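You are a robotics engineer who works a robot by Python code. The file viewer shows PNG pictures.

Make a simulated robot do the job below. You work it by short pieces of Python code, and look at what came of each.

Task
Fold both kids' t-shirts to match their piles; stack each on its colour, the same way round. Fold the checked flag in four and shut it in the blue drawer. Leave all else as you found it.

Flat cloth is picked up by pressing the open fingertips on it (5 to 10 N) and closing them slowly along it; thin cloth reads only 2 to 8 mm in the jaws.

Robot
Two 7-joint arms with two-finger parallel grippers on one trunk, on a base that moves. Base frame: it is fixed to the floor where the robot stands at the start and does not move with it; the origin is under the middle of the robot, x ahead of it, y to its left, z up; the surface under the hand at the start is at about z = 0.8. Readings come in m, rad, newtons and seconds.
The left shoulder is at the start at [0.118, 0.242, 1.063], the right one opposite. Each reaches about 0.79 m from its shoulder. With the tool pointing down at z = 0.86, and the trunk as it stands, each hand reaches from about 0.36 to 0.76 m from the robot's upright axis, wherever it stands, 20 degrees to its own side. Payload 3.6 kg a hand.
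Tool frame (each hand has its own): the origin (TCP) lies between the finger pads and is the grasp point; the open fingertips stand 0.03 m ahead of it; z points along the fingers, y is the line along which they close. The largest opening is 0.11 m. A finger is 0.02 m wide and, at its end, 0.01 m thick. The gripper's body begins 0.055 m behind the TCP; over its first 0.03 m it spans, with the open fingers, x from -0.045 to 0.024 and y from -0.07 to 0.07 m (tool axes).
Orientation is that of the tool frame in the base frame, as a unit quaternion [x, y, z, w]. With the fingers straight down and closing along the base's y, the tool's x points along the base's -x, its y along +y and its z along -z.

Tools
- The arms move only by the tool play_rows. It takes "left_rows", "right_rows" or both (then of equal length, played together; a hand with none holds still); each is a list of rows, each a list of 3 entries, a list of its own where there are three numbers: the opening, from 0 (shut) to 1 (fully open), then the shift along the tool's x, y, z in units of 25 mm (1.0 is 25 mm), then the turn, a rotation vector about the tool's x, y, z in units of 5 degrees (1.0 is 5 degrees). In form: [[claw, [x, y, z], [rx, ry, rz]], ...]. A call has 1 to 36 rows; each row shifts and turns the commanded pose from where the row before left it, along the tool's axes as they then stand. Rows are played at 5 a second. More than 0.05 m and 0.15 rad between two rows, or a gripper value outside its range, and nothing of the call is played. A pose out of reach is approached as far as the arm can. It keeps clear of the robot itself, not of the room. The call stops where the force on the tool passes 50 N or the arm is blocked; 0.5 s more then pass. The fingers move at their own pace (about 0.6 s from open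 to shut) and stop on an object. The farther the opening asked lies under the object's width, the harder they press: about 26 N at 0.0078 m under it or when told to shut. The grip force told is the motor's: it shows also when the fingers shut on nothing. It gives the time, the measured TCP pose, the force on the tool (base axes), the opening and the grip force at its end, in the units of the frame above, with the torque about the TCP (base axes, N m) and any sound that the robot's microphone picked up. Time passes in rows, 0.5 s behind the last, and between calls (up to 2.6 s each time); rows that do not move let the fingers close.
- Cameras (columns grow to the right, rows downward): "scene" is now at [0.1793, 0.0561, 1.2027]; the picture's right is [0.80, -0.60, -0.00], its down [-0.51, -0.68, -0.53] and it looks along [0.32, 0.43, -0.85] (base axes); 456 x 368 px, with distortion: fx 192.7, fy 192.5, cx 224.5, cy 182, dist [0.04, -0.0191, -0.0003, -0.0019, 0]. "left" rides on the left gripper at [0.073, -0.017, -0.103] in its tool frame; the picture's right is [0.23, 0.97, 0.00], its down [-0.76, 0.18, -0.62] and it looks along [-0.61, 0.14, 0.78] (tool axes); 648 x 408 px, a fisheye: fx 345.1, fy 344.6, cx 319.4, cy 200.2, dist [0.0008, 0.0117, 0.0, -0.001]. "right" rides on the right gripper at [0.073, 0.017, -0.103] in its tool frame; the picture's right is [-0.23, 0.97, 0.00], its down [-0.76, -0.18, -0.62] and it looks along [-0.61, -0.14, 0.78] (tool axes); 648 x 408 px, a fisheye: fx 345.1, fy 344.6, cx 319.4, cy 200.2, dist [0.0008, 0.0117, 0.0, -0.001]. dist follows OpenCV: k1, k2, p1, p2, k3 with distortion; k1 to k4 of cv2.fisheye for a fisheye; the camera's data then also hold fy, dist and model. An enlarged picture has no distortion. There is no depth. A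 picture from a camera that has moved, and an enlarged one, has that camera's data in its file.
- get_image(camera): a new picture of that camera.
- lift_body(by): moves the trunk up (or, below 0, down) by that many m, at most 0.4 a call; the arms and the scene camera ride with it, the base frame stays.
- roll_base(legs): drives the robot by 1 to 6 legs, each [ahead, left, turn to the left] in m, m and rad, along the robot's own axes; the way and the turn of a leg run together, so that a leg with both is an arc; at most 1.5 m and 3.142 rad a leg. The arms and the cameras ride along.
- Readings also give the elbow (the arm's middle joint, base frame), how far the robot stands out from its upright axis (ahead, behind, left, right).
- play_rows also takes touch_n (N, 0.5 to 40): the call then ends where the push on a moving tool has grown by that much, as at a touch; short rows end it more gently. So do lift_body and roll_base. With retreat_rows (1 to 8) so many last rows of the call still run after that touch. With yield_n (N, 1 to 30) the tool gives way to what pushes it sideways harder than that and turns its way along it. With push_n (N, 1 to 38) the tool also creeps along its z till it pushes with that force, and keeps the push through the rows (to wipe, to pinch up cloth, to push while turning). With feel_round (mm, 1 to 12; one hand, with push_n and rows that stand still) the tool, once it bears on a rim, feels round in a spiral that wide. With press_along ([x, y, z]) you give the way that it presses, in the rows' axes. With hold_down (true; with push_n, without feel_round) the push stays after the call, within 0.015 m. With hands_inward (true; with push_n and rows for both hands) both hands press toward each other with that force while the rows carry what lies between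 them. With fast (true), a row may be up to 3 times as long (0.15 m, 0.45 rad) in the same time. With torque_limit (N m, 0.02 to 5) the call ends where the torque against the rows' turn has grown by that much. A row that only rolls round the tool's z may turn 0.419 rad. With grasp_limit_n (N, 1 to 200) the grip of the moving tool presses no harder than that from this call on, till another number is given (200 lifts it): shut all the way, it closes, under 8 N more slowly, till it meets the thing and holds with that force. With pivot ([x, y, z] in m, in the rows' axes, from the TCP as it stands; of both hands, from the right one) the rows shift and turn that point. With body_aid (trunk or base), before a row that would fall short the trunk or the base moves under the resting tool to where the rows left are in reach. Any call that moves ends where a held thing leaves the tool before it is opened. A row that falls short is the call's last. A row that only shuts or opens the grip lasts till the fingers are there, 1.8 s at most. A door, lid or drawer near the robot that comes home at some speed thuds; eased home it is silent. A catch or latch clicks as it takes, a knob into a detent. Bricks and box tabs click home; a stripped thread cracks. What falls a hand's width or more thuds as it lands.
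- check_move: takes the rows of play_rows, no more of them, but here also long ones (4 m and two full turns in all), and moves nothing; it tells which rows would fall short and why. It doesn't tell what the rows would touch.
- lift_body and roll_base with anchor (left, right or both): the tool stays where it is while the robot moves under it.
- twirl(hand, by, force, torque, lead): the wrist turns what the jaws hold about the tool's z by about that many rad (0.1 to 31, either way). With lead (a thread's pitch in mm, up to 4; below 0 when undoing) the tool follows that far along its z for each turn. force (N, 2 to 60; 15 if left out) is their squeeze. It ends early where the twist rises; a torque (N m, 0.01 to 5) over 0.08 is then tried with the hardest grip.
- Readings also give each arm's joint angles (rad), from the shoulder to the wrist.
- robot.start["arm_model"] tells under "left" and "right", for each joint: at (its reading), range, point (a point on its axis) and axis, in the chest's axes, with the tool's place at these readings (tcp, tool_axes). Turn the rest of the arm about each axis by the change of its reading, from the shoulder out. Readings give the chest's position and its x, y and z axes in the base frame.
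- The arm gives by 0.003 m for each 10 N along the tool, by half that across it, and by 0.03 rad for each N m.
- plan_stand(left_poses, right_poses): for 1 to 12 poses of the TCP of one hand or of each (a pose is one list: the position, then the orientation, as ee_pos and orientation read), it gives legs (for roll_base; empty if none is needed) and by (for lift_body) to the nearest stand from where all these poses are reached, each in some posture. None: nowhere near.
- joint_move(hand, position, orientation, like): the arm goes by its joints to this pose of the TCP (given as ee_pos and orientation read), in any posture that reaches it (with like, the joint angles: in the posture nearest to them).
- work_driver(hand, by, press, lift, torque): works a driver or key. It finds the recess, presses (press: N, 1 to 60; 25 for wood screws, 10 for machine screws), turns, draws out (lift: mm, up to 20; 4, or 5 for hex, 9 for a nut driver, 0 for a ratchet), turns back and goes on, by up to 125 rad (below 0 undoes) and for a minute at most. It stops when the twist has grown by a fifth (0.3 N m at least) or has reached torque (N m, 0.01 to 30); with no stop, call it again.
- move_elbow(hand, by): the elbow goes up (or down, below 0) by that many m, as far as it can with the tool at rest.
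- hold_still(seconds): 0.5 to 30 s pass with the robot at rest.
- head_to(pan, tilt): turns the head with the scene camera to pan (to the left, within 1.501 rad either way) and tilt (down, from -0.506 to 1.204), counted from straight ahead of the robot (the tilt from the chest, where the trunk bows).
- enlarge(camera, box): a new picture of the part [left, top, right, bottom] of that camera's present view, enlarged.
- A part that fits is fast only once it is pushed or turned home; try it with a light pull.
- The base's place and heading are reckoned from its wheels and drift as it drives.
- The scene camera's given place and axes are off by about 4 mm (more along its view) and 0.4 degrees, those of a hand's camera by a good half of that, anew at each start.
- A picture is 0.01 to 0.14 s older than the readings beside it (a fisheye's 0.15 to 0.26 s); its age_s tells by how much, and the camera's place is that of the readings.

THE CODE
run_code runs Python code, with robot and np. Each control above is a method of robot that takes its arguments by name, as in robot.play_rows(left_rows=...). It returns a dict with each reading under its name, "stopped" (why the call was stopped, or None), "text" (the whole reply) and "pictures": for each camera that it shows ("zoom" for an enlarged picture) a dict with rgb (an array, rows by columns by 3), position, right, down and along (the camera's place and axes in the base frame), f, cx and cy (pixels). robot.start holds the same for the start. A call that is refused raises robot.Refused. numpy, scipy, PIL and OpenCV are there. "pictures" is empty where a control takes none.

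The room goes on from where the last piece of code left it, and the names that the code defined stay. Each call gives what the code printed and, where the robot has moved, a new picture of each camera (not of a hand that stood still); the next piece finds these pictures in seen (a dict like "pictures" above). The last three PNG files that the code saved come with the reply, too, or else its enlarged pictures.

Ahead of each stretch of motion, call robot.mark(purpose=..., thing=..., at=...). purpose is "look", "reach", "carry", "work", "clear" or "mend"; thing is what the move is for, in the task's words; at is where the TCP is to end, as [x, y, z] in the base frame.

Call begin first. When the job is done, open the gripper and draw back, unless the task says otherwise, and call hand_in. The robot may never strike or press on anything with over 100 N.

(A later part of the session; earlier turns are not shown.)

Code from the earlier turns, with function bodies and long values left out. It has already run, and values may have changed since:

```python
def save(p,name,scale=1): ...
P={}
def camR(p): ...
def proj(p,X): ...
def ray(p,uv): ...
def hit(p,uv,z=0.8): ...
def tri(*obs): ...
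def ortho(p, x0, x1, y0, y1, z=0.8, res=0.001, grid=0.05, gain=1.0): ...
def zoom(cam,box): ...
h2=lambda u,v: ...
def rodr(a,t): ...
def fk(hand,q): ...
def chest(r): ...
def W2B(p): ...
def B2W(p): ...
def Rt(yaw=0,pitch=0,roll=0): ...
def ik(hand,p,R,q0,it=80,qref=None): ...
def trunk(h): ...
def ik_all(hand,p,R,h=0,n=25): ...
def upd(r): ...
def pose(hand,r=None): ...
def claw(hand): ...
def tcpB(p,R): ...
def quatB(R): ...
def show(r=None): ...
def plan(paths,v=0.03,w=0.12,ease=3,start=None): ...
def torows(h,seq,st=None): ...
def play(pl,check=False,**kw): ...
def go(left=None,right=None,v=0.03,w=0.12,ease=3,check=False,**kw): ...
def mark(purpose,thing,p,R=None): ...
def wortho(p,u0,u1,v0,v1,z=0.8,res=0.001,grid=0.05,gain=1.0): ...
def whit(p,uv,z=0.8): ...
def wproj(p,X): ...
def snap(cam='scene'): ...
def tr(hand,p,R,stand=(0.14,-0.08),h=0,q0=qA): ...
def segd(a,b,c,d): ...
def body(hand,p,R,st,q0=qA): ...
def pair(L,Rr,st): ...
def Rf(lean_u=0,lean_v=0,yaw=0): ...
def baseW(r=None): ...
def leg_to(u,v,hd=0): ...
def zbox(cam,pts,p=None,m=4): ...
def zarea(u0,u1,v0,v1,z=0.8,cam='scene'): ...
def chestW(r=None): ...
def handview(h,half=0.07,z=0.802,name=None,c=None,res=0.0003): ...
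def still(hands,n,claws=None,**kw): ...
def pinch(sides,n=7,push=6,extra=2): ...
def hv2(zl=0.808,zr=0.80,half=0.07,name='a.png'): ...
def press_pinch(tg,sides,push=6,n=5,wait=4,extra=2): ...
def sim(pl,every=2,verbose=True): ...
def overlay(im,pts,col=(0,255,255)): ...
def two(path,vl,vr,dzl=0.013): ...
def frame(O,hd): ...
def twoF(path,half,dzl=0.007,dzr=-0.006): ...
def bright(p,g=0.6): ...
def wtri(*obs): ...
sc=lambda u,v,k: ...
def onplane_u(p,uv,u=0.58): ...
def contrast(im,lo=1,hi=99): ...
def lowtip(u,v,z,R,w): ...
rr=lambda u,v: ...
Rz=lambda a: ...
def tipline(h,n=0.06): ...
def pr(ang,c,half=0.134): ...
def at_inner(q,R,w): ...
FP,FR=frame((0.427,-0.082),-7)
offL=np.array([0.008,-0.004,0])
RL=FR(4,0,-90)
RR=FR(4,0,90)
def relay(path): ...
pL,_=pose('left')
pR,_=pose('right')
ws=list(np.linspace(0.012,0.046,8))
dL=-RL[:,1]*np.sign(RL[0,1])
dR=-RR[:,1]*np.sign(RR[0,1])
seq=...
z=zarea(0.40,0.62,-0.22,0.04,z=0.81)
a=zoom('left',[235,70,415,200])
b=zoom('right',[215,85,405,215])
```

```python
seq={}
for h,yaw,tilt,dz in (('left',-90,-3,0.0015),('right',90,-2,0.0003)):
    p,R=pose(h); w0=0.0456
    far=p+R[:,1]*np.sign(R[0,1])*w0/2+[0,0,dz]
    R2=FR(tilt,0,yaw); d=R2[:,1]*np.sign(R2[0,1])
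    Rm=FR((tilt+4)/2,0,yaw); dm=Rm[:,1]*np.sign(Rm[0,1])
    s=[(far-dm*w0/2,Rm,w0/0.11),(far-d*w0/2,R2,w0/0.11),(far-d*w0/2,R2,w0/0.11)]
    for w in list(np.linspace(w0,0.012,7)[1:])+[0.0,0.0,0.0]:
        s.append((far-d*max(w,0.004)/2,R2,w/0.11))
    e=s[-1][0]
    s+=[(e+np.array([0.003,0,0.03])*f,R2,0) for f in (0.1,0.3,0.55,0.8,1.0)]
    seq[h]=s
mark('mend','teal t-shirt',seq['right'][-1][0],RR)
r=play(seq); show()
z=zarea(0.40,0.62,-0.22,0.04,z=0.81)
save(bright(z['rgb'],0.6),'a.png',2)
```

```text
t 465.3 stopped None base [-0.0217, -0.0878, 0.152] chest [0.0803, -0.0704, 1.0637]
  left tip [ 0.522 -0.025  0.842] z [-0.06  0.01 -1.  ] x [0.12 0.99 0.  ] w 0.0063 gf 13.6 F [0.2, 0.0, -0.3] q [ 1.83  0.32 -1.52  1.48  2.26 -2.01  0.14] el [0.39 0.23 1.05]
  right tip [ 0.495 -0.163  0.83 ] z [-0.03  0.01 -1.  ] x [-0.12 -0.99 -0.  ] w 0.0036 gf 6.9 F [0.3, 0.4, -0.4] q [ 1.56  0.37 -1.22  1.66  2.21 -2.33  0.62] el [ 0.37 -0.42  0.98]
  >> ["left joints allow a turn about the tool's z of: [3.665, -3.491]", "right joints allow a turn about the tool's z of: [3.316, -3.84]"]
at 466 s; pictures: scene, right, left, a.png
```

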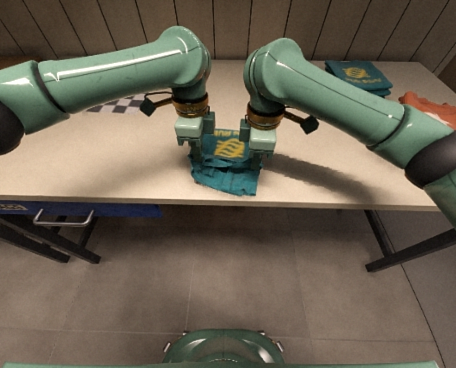

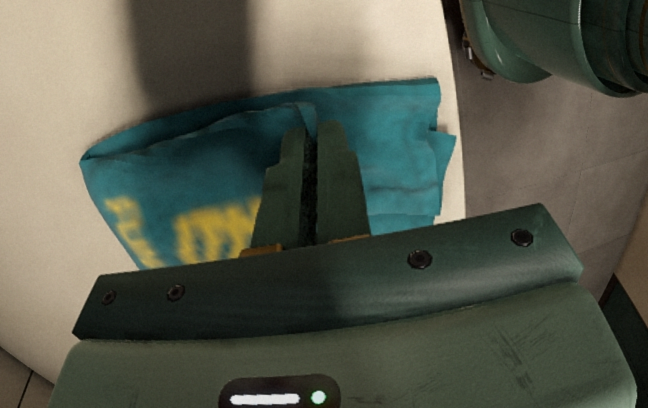

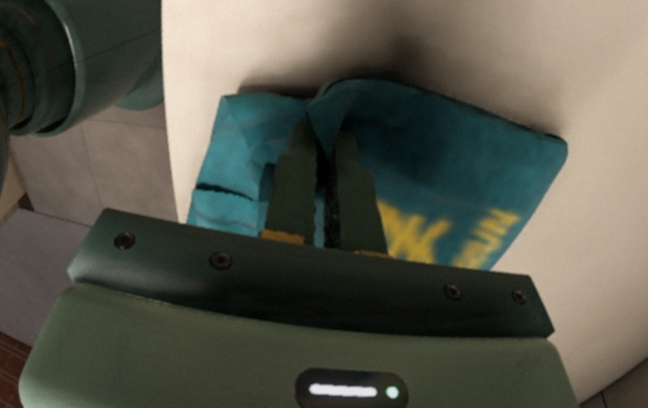

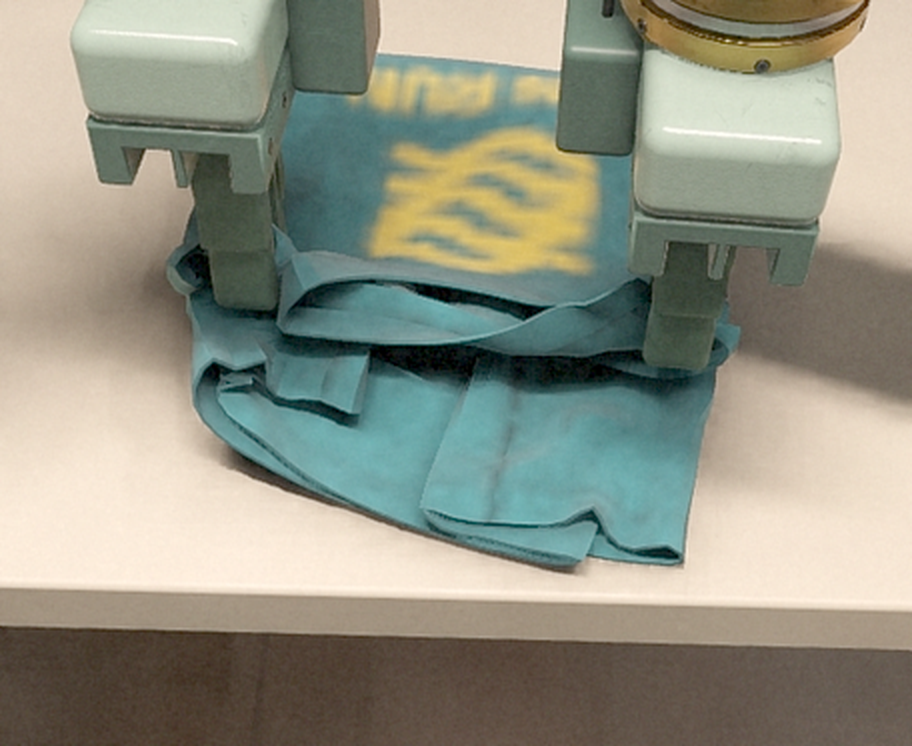

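```python
p,R=pose('left'); d=R[:,1]*np.sign(R[0,1]); far=p+d*0.003
s=[]
for k,w in enumerate([0.014,0.022,0.030,0.038,0.046,0.054,0.06,0.06]):
    s.append((far+[0,0,-0.018*min(1,(k+1)/4)]-d*w/2,R,w/0.11))
mark('mend','teal t-shirt',s[-1][0],R)
r=play({'left':s}); show()
z=zarea(0.40,0.62,-0.22,0.04,z=0.81)
save(bright(z['rgb'],0.6),'a.png',2)
a=zoom('left',[200,60,440,220]); save(bright(a['rgb'],0.45),'b.png',1.4)
```

```text
t 467.3 stopped None base [-0.0217, -0.0878, 0.152] chest [0.0803, -0.0703, 1.0637]
  left tip [ 0.497 -0.021  0.825] z [-0.05  0.   -1.  ] x [ 0.12  0.99 -0.  ] w 0.06 gf 0.0 F [0.5, 0.2, 0.2] q [ 1.8   0.37 -1.54  1.61  2.21 -1.96  0.2 ] el [0.39 0.24 1.04]
  right tip [ 0.495 -0.163  0.83 ] z [-0.03  0.01 -1.  ] x [-0.12 -0.99 -0.  ] w 0.0036 gf 6.9 F [0.2, 0.4, -0.2] q [ 1.56  0.37 -1.22  1.66  2.21 -2.33  0.62] el [ 0.37 -0.42  0.98]
  >> ["left joints allow a turn about the tool's z of: [3.665, -3.491]"]
at 467 s; pictures: scene, left, a.png, b.png
```

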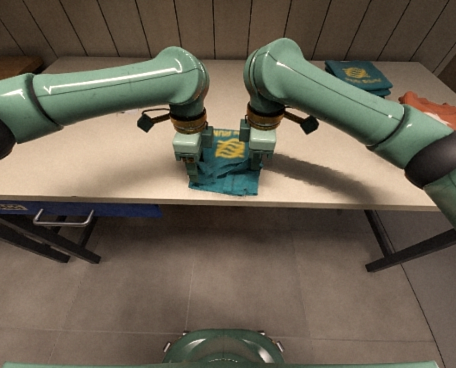

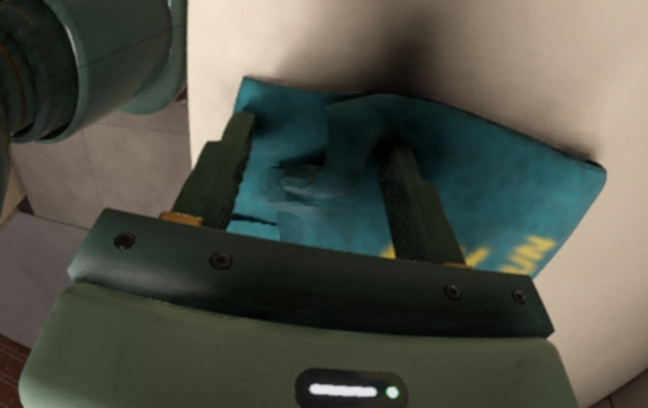

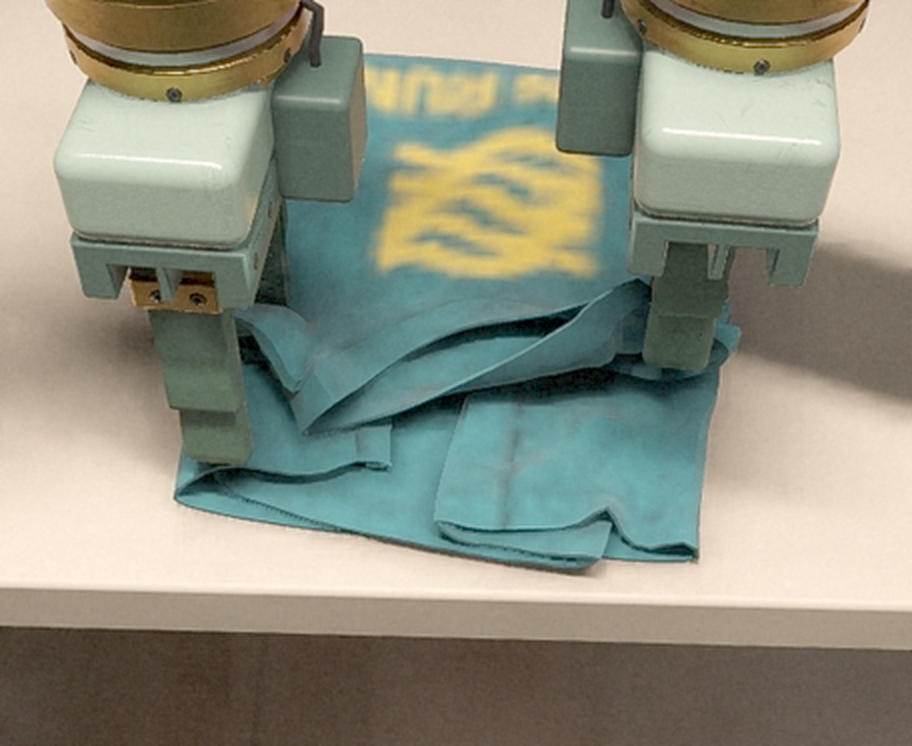

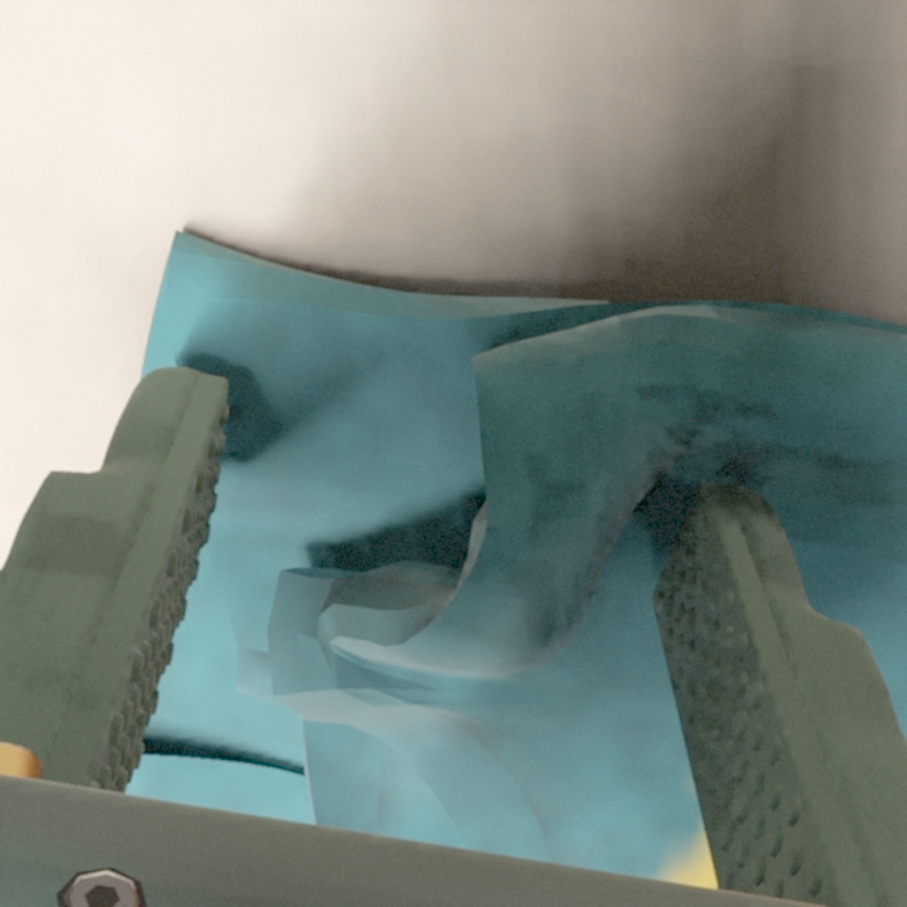

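```python
p,R=pose('left'); d=R[:,1]*np.sign(R[0,1]); far=p+d*0.03+[0,0,-0.001]
s=[(far-d*max(w,0.004)/2,R,w/0.11) for w in [0.05,0.04,0.032,0.025,0.018,0.012,0,0,0]]
e=s[-1][0]
s+=[(e+np.array([0.0,0,0.02])*f,R,0) for f in (0.15,0.4,0.7,1.0)]
mark('mend','teal t-shirt',s[-1][0],R)
r=play({'left':s}); show()
z=zarea(0.40,0.62,-0.22,0.04,z=0.81)
save(bright(z['rgb'],0.6),'a.png',2)
```

```text
t 470.3 stopped None base [-0.0217, -0.0878, 0.152] chest [0.0804, -0.0704, 1.0636]
  left tip [ 0.524 -0.025  0.843] z [-0.06  0.01 -1.  ] x [0.12 0.99 0.  ] w 0.0042 gf 26.6 F [0.2, 0.1, 0.1] q [ 1.83  0.32 -1.53  1.47  2.26 -2.01  0.13] el [0.39 0.23 1.05]
  right tip [ 0.495 -0.163  0.83 ] z [-0.03  0.01 -1.  ] x [-0.12 -0.99 -0.  ] w 0.0036 gf 7.6 F [0.3, 0.4, -0.2] q [ 1.56  0.37 -1.22  1.66  2.21 -2.33  0.62] el [ 0.37 -0.42  0.98]
  >> ["left joints allow a turn about the tool's z of: [3.665, -3.491]"]
at 471 s; pictures: scene, left, a.png
```

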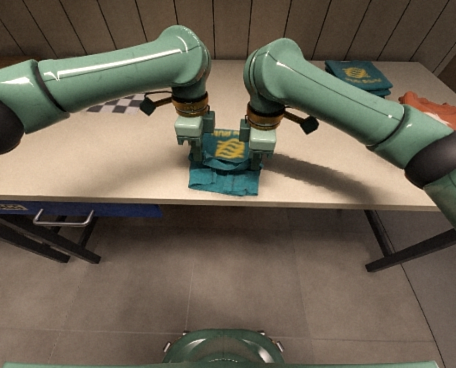

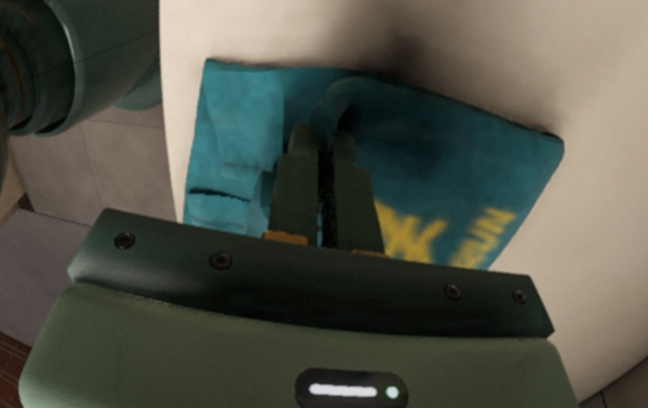

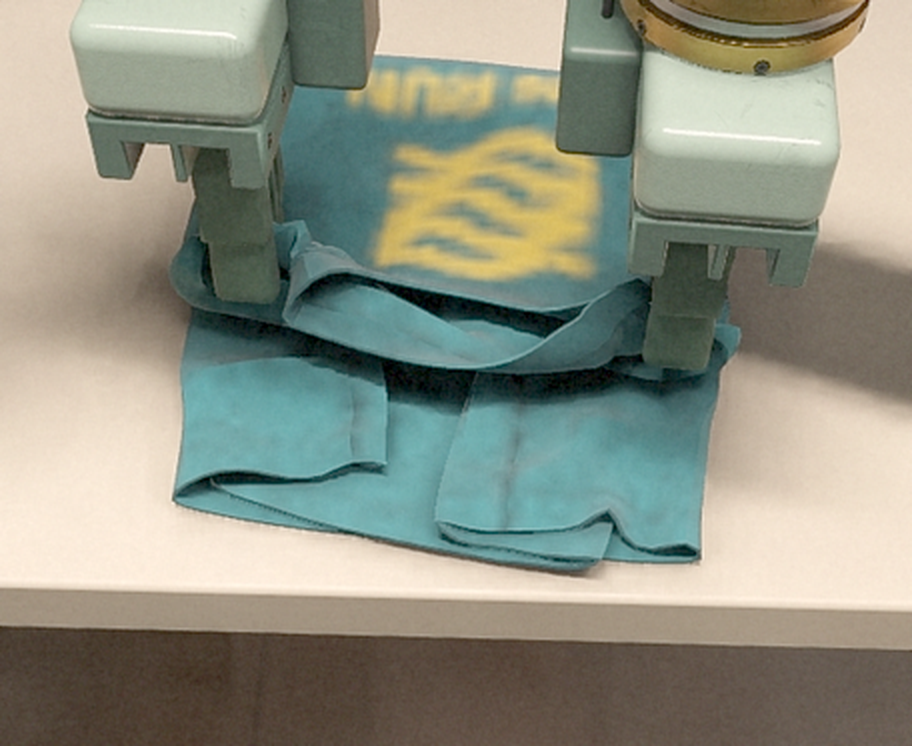

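```python
def relay(path):
    return ({'left':[(FP(s+0.003,0.071,z+0.008)+offL,FR(t,0,-90),0) for s,z,t in path],'right':[(FP(s,-0.072,z-0.002),FR(t,0,90),0) for s,z,t in path]})
path=[(0.098,0.88,1),(0.14,0.932,7),(0.188,0.962,14)]
pl=plan(relay(path),v=0.017,w=0.08,ease=2); sim(pl,every=1)
mark('mend','teal t-shirt',pl['right'][-1][0],pl['right'][-1][1])
r=play(pl); show()
z=zarea(0.40,0.70,-0.24,0.06,z=0.85)
save(bright(z['rgb'],0.6),'a.png',2)
```

```text
{'e': 0.0, 'cl': 0.04, 'mg': 0.415, 'reach': 0.542} {'left': array([ 2.01,  0.17, -1.39,  1.1 ,  2.11, -2.03, -0.08]), 'right': array([ 1.8 ,  0.25, -1.09,  1.34,  2.11, -2.45,  0.44])} low elbows {'left': array([0.39, 0.23, 1.06]), 'right': array([ 0.37, -0.42,  0.99])}
t 475.0 stopped None base [-0.0217, -0.0878, 0.152] chest [0.0805, -0.0702, 1.0635]
  left tip [ 0.633 -0.04   0.97 ] z [ 0.24 -0.03 -0.97] x [0.12 0.99 0.  ] w 0.0042 gf 25.5 F [0.7, -0.3, -0.1] q [ 2.01  0.17 -1.4   1.1   2.12 -2.03 -0.08] el [0.4  0.18 1.11]
  right tip [ 0.606 -0.176  0.959] z [ 0.23 -0.03 -0.97] x [-0.12 -0.99  0.  ] w 0.0033 gf 6.4 F [0.1, 0.0, -0.8] q [ 1.79  0.25 -1.08  1.33  2.11 -2.46  0.44] el [ 0.39 -0.38  1.05]
  >> ["left joints allow a turn about the tool's z of: [3.142, -3.665]", "right joints allow a turn about the tool's z of: [3.316, -3.665]"]
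at 476 s; pictures: scene, right, left, a.png
```

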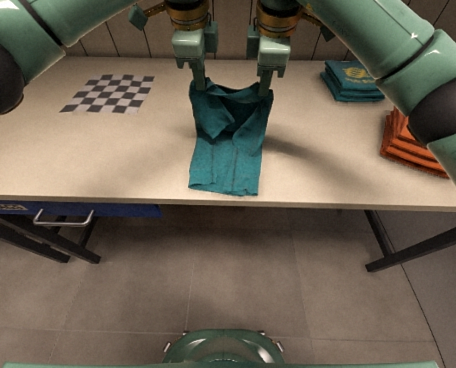

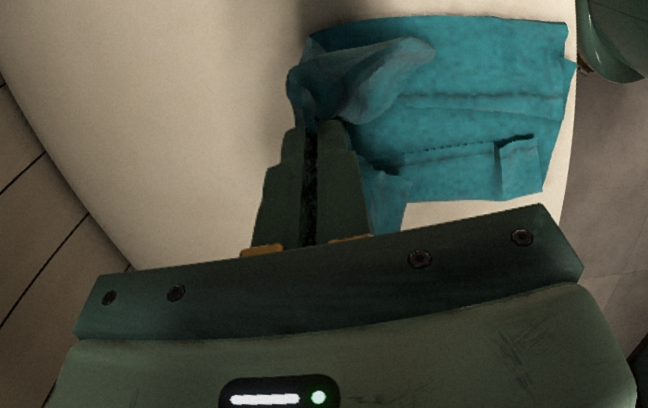

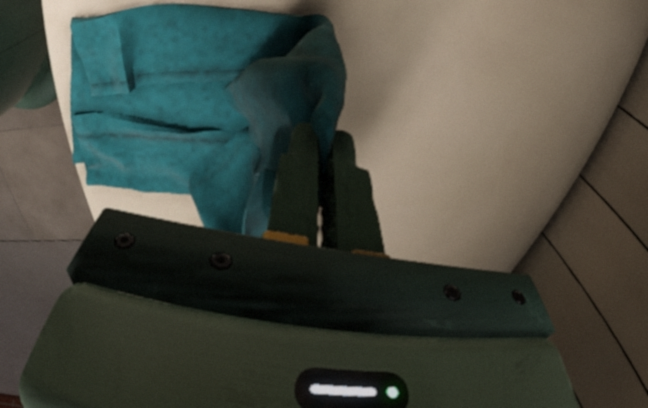

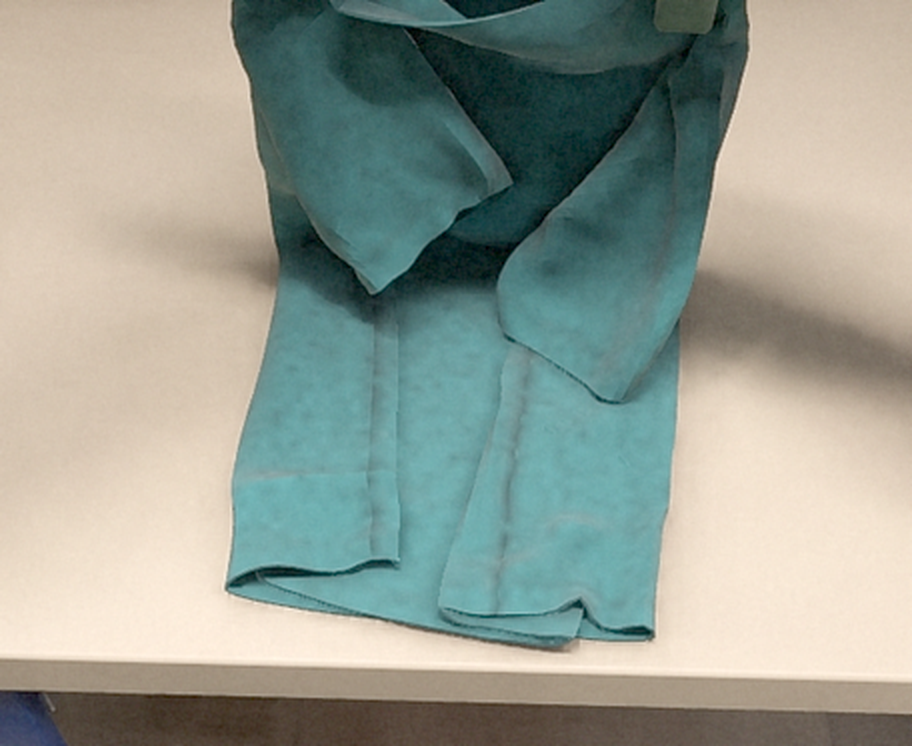

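```python
pr_=snap('right'); pl_=snap('left')
def st(X): 
    d=X[:2]-[0.427,-0.082]; a=np.radians(-7); return np.array([d[0]*np.cos(a)+d[1]*np.sin(a),-d[0]*np.sin(a)+d[1]*np.cos(a),X[2]]).round(3)
for n,o in [('Rtip',((z,(309,201)),(pr_,(435,52)))),('Rlow',((z,(252,166)),(pr_,(372,120)))),('Ltip',((z,(256,92)),(pl_,(262,140)))),('Llow',((z,(187,146)),(pl_,(226,88))))]:
    X,e=wtri(*o); print(n,X,st(X),e)
print('hem',st(whit(z,(113,295),0.803)),st(whit(z,(327,319),0.803)))
a=zoom('right',[280,0,480,200]); b=zoom('left',[180,0,380,200])
save(np.hstack([bright(b['rgb'],0.5),bright(a['rgb'],0.5)]),'b.png',1.1)
```

```text
Rtip [ 0.547 -0.163  0.809] [ 0.129 -0.065  0.809] [array([-1.1, -0.5]), array([ 0.4, -1.3])]
Rlow [ 0.615 -0.111  0.793] [ 0.19  -0.005  0.793] [array([-4.9, -4.5]), array([ 2.3, -6.6])]
Ltip [ 0.622 -0.109  0.862] [ 0.197 -0.003  0.862] [array([-8.1,  6.4]), array([ 4.1, 10.5])]
Llow [ 0.59  -0.059  0.839] [0.159 0.043 0.839] [array([ 5., -3.]), array([-2.7, -6.1])]
hem [0.012 0.088 0.803] [ 0.009 -0.085  0.803]
at 476 s; pictures: b.png
```

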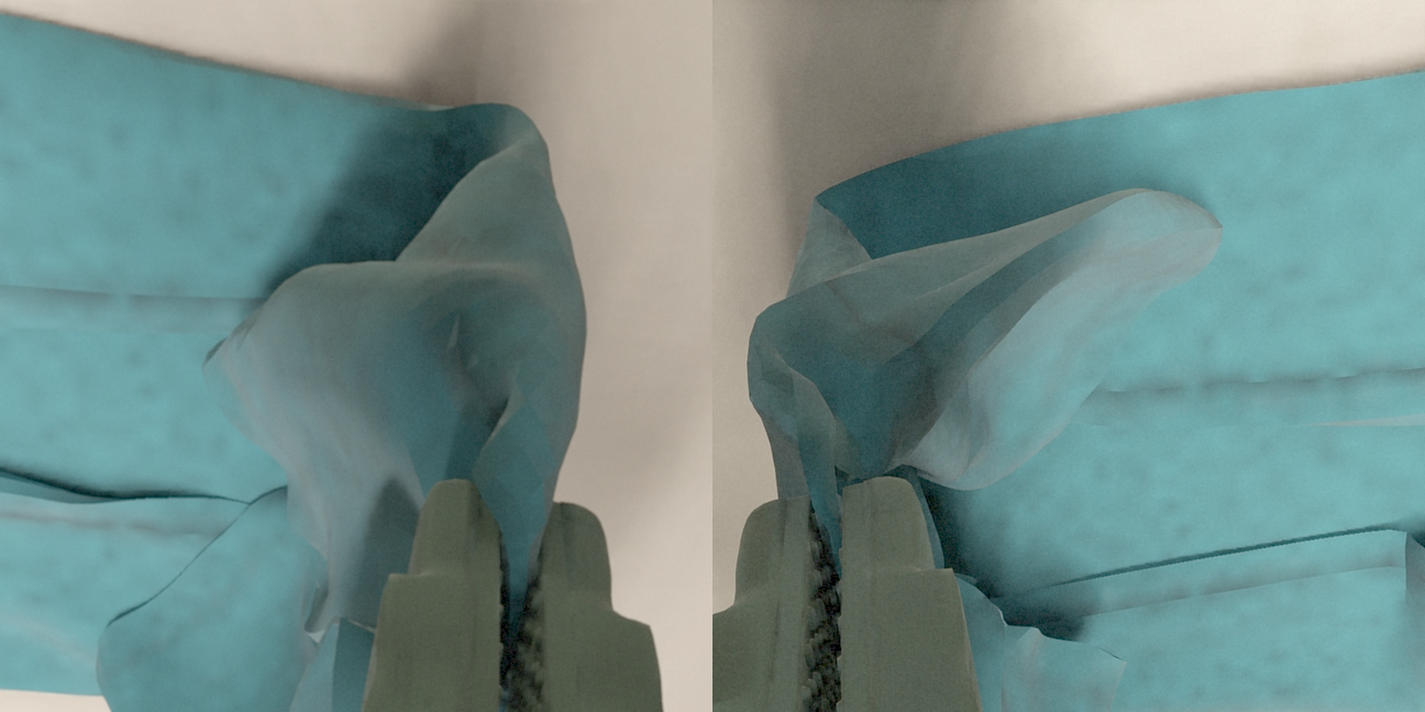

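```python
def relay(path):
    return ({'left':[(FP(s+0.003,0.071+t_,z+0.008)+offL,FR(t,0,-90),0) for s,z,t,t_ in path],'right':[(FP(s,-0.072+t_,z-0.002),FR(t,0,90),0) for s,z,t,t_ in path]})
path=[(0.14,0.948,24,0.016),(0.10,0.91,33,0.016),(0.075,0.875,39,0.006)]
pl=plan(relay(path),v=0.015,w=0.08,ease=2); sim(pl,every=1)
mark('mend','teal t-shirt',pl['right'][-1][0],pl['right'][-1][1])
r=play(pl); show()
z=zarea(0.40,0.70,-0.24,0.06,z=0.83)
save(bright(z['rgb'],0.6),'a.png',2)
```

```text
{'e': 0.0, 'cl': 0.039, 'mg': 0.33, 'reach': 0.536} {'left': array([ 1.83,  0.52, -1.56,  2.15,  1.47, -1.87,  0.55]), 'right': array([ 1.61,  0.41, -1.39,  2.18,  1.69, -2.44,  1.04])} low elbows {'left': array([0.37, 0.29, 1.05]), 'right': array([ 0.37, -0.42,  0.99])}
t 478.6 stopped None base [-0.0217, -0.0878, 0.152] chest [0.0801, -0.0703, 1.0642]
  left tip [ 0.521 -0.019  0.883] z [ 0.62 -0.07 -0.78] x [0.12 0.99 0.  ] w 0.0042 gf 26.2 F [0.9, 0.0, 0.2] q [ 1.81  0.52 -1.54  2.15  1.47 -1.89  0.55] el [0.37 0.29 1.05]
  right tip [ 0.494 -0.157  0.873] z [ 0.62 -0.08 -0.78] x [-0.12 -0.99  0.  ] w 0.0033 gf 6.2 F [-0.1, 0.2, -0.8] q [ 1.61  0.4  -1.39  2.18  1.69 -2.45  1.04] el [ 0.37 -0.42  0.99]
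  >> ["left joints allow a turn about the tool's z of: [3.491, -2.443]", "right joints allow a turn about the tool's z of: [1.92, -4.189]"]
at 479 s; pictures: scene, right, left, a.png
```

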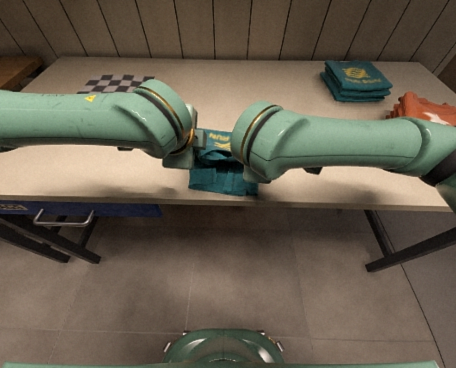

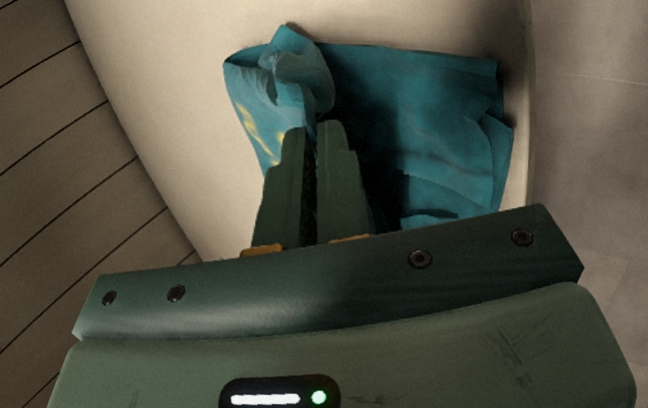

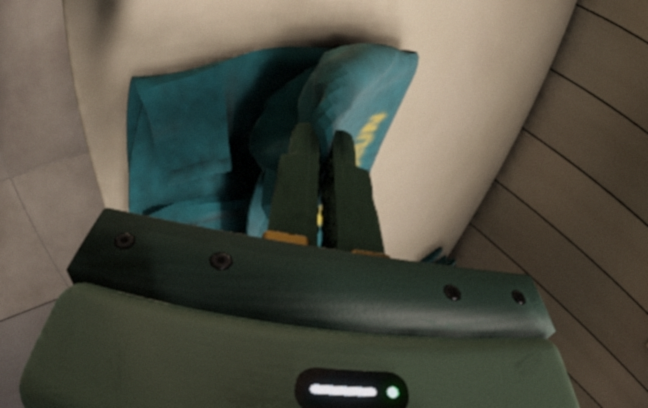

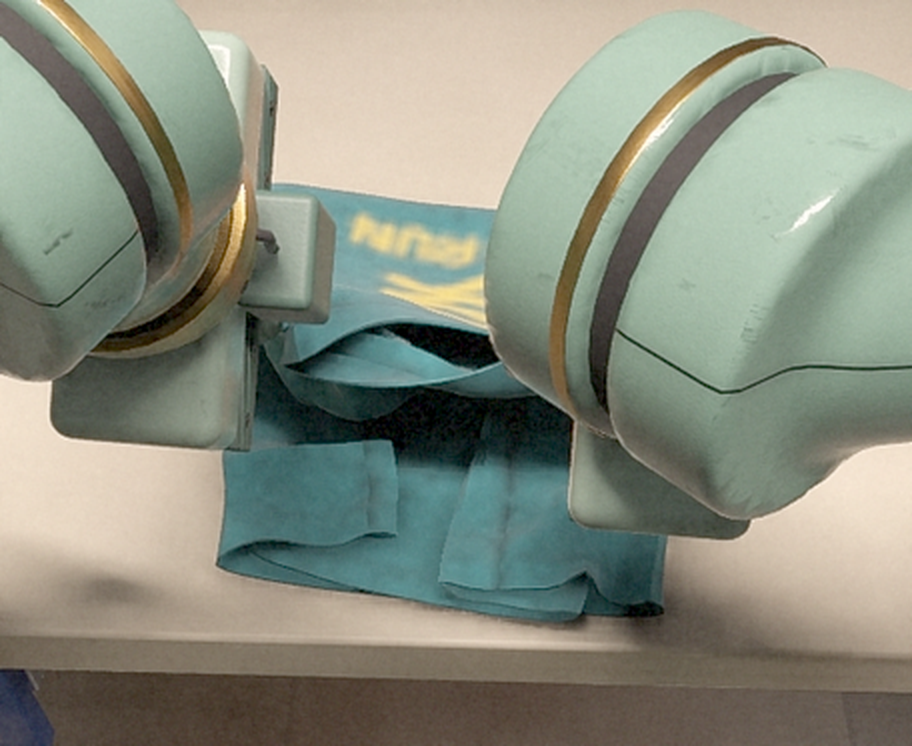

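```python
a=zoom('right',[210,5,370,165]); P['zr48']=a
save(bright(a['rgb'],0.5),'a.png',1.4)
pr_=snap('right')
for zz_ in (0.81,0.82,0.83,0.84): print(zz_, st(whit(pr_,(285,25),zz_)), st(whit(pr_,(224,62),zz_)))
print(st(whit(pr_,(497,62),0.803)), st(whit(pr_,(400,47),0.805)))
```

```text
0.81 [ 0.142 -0.108  0.81 ] [ 0.224 -0.085  0.81 ]
0.82 [ 0.131 -0.11   0.82 ] [ 0.208 -0.089  0.82 ]
0.83 [ 0.121 -0.112  0.83 ] [ 0.192 -0.092  0.83 ]
0.84 [ 0.11  -0.114  0.84 ] [ 0.176 -0.096  0.84 ]
[ 0.015 -0.086  0.803] [ 0.067 -0.09   0.805]
at 479 s; pictures: a.png
```

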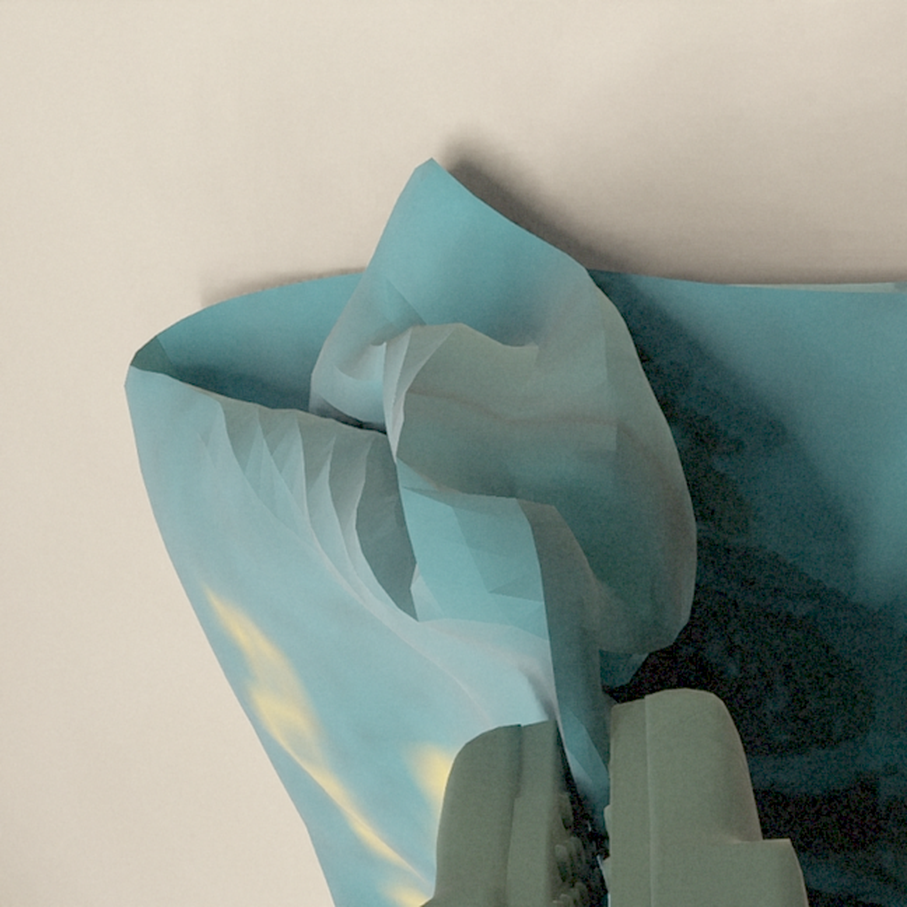

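```python
path=[(0.10,0.915,33,0.015),(0.14,0.952,26,0.022),(0.165,0.968,22,0.024)]
pl=plan(relay(path),v=0.016,w=0.08,ease=2); sim(pl,every=1)
mark('mend','teal t-shirt',pl['right'][-1][0],pl['right'][-1][1])
r=play(pl); show()
z=zarea(0.40,0.70,-0.24,0.06,z=0.85)
save(bright(z['rgb'],0.6),'a.png',2)
```

```text
{'e': 0.0, 'cl': 0.04, 'mg': 0.344, 'reach': 0.487} {'left': array([ 2.  ,  0.36, -1.39,  1.46,  2.  , -1.95,  0.03]), 'right': array([ 1.79,  0.25, -1.12,  1.54,  2.03, -2.43,  0.59])} low elbows {'left': array([0.37, 0.29, 1.05]), 'right': array([ 0.37, -0.42,  0.99])}
t 481.5 stopped None base [-0.0217, -0.0878, 0.152] chest [0.0805, -0.0703, 1.0632]
  left tip [ 0.613 -0.012  0.977] z [ 0.38 -0.05 -0.92] x [ 0.12  0.99 -0.  ] w 0.0042 gf 26.1 F [0.1, 0.0, -0.2] q [ 2.    0.36 -1.38  1.47  1.99 -1.95  0.04] el [0.39 0.24 1.11]
  right tip [ 0.584 -0.15   0.967] z [ 0.38 -0.05 -0.92] x [-0.12 -0.99 -0.  ] w 0.0033 gf 6.5 F [0.2, -0.3, -0.8] q [ 1.8   0.26 -1.13  1.55  2.03 -2.42  0.59] el [ 0.39 -0.38  1.05]
  >> ["left joints allow a turn about the tool's z of: [3.316, -3.665]", "right joints allow a turn about the tool's z of: [3.142, -3.84]"]
at 482 s; pictures: scene, right, left, a.png
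```

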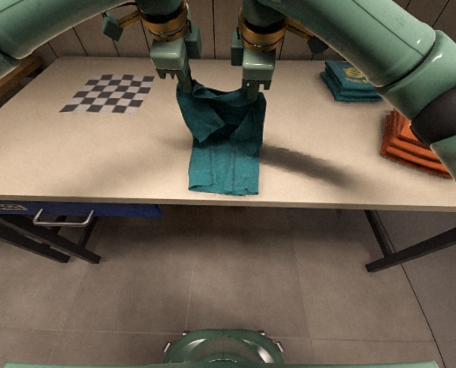

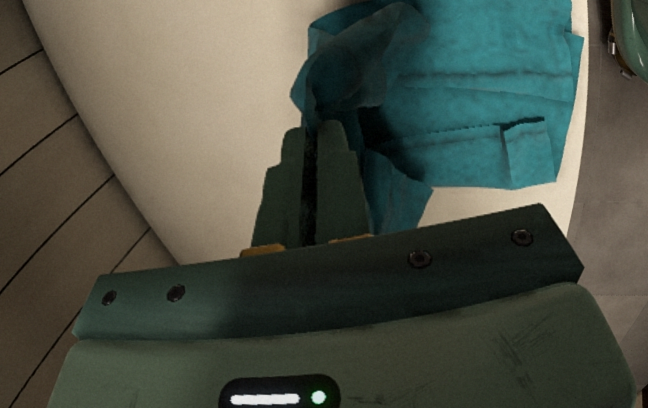

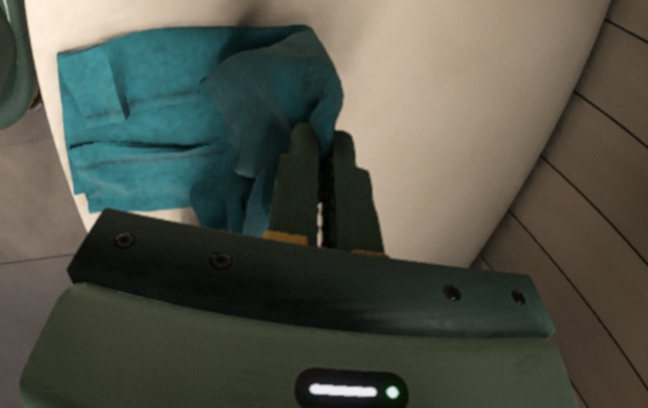

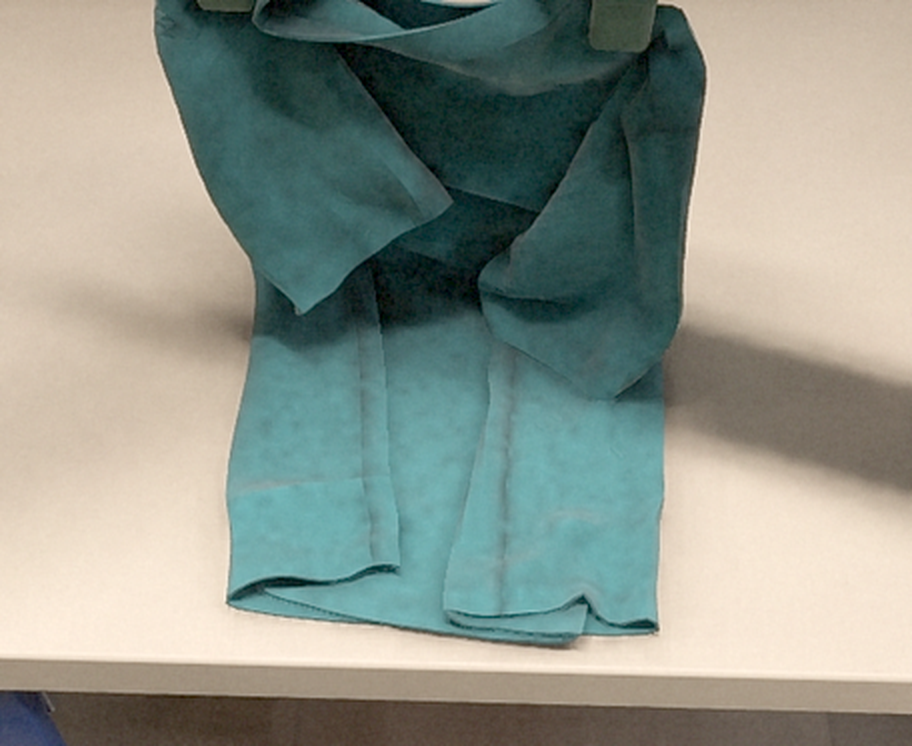

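```python
print('hem',st(whit(z,(114,301),0.803)),st(whit(z,(329,316),0.803)))
path=[(0.16,0.948,23,0.008),(0.14,0.922,27,-0.012),(0.105,0.893,33,-0.017),(0.078,0.868,39,-0.010)]
pl=plan(relay(path),v=0.014,w=0.08,ease=2); sim(pl,every=1)
mark('mend','teal t-shirt',pl['right'][-1][0],pl['right'][-1][1])
r=play(pl); show()
z=zarea(0.40,0.70,-0.24,0.06,z=0.83)
save(bright(z['rgb'],0.6),'a.png',2)
```

```text
hem [0.007 0.086 0.803] [ 0.012 -0.086  0.803]
{'e': 0.0, 'cl': 0.041, 'mg': 0.3, 'reach': 0.484} {'left': array([ 1.83,  0.47, -1.58,  2.12,  1.45, -1.87,  0.57]), 'right': array([ 1.55,  0.46, -1.35,  2.21,  1.64, -2.45,  0.99])} low elbows {'left': array([0.38, 0.27, 1.05]), 'right': array([ 0.36, -0.44,  0.98])}
t 484.7 stopped None base [-0.0217, -0.0878, 0.152] chest [0.08, -0.0704, 1.0642]
  left tip [ 0.522 -0.034  0.876] z [ 0.62 -0.08 -0.78] x [ 0.12  0.99 -0.  ] w 0.0042 gf 26.4 F [0.6, 0.0, 0.5] q [ 1.83  0.47 -1.58  2.11  1.47 -1.87  0.56] el [0.38 0.27 1.05]
  right tip [ 0.494 -0.172  0.867] z [ 0.62 -0.08 -0.78] x [-0.12 -0.99  0.  ] w 0.0033 gf 6.0 F [0.2, 0.0, -1.0] q [ 1.55  0.45 -1.34  2.21  1.66 -2.46  1.  ] el [ 0.36 -0.44  0.98]
  >> ["left joints allow a turn about the tool's z of: [3.491, -2.443]", "right joints allow a turn about the tool's z of: [1.92, -4.014]"]
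at 485 s; pictures: scene, right, left, a.png
```

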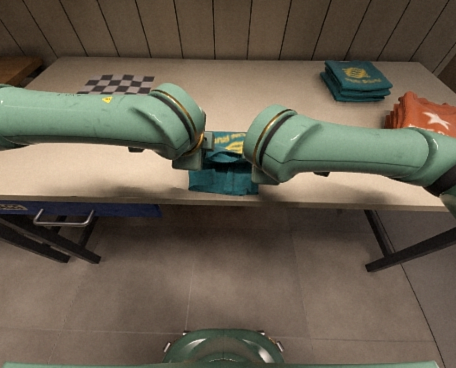

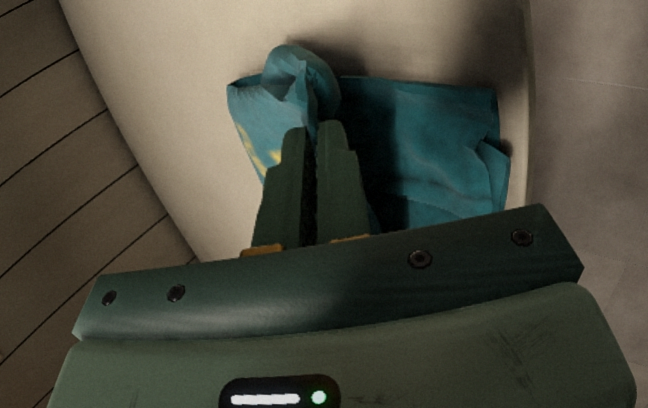

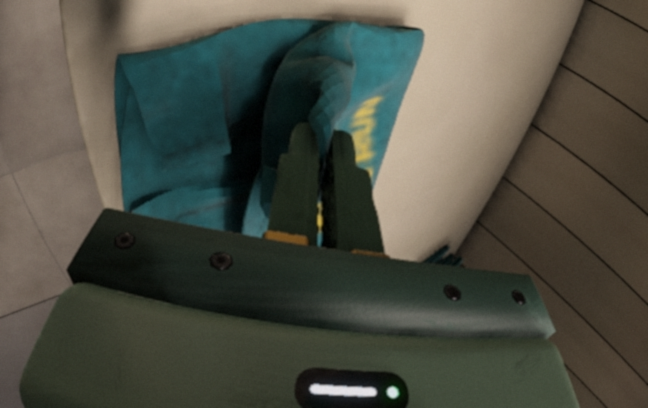

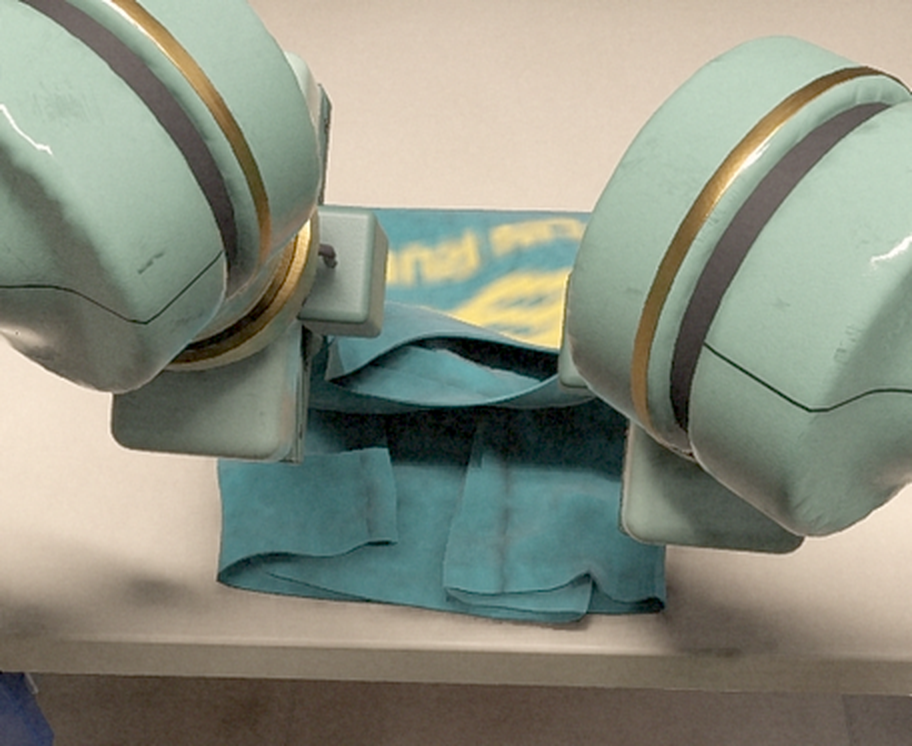

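```python
path=[(0.06,0.848,43,0.0),(0.047,0.827,47,0.003)]
pp=relay(path)
pp['right']=[(p+FP(-0.004*(i+1),0,0)-FP(0,0,0),R,c) for i,(p,R,c) in enumerate(pp['right'])]
pl=plan(pp,v=0.012,w=0.08,ease=2); sim(pl,every=1)
mark('mend','teal t-shirt',pl['right'][-1][0],pl['right'][-1][1])
r=play(pl); show()
z=zarea(0.40,0.70,-0.24,0.06,z=0.83)
save(bright(z['rgb'],0.6),'a.png',2)
a=zoom('right',[200,30,480,230]); b=zoom('left',[160,20,440,220])
save(np.hstack([bright(b['rgb'],0.5),bright(a['rgb'],0.5)]),'b.png',1.1)
```

```text
{'e': 0.0, 'cl': 0.041, 'mg': 0.207, 'reach': 0.344} {'left': array([ 1.7 ,  0.52, -1.71,  2.29,  1.15, -1.95,  0.76]), 'right': array([ 1.48,  0.38, -1.57,  2.31,  1.49, -2.61,  1.29])} low elbows {'left': array([0.37, 0.29, 1.01]), 'right': array([ 0.36, -0.42,  0.95])}
t 486.6 stopped None base [-0.0217, -0.0878, 0.152] chest [0.0805, -0.0705, 1.063]
  left tip [ 0.493 -0.019  0.835] z [ 0.73 -0.08 -0.68] x [0.12 0.99 0.01] w 0.0039 gf 26.3 F [0.8, 0.1, 0.2] q [ 1.71  0.52 -1.71  2.3   1.16 -1.97  0.78] el [0.37 0.28 1.01]
  right tip [ 0.457 -0.156  0.824] z [ 0.73 -0.09 -0.68] x [-0.12 -0.99 -0.  ] w 0.0033 gf 6.4 F [0.2, 0.0, -1.3] q [ 1.6   0.38 -1.67  2.31  1.49 -2.5   1.32] el [ 0.37 -0.42  0.98]
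  >> ["left joints allow a turn about the tool's z of: [4.363, -3.491]", "right joints allow a turn about the tool's z of: [1.745, -4.363]"]
at 489 s; pictures: scene, right, left, a.png, b.png
```

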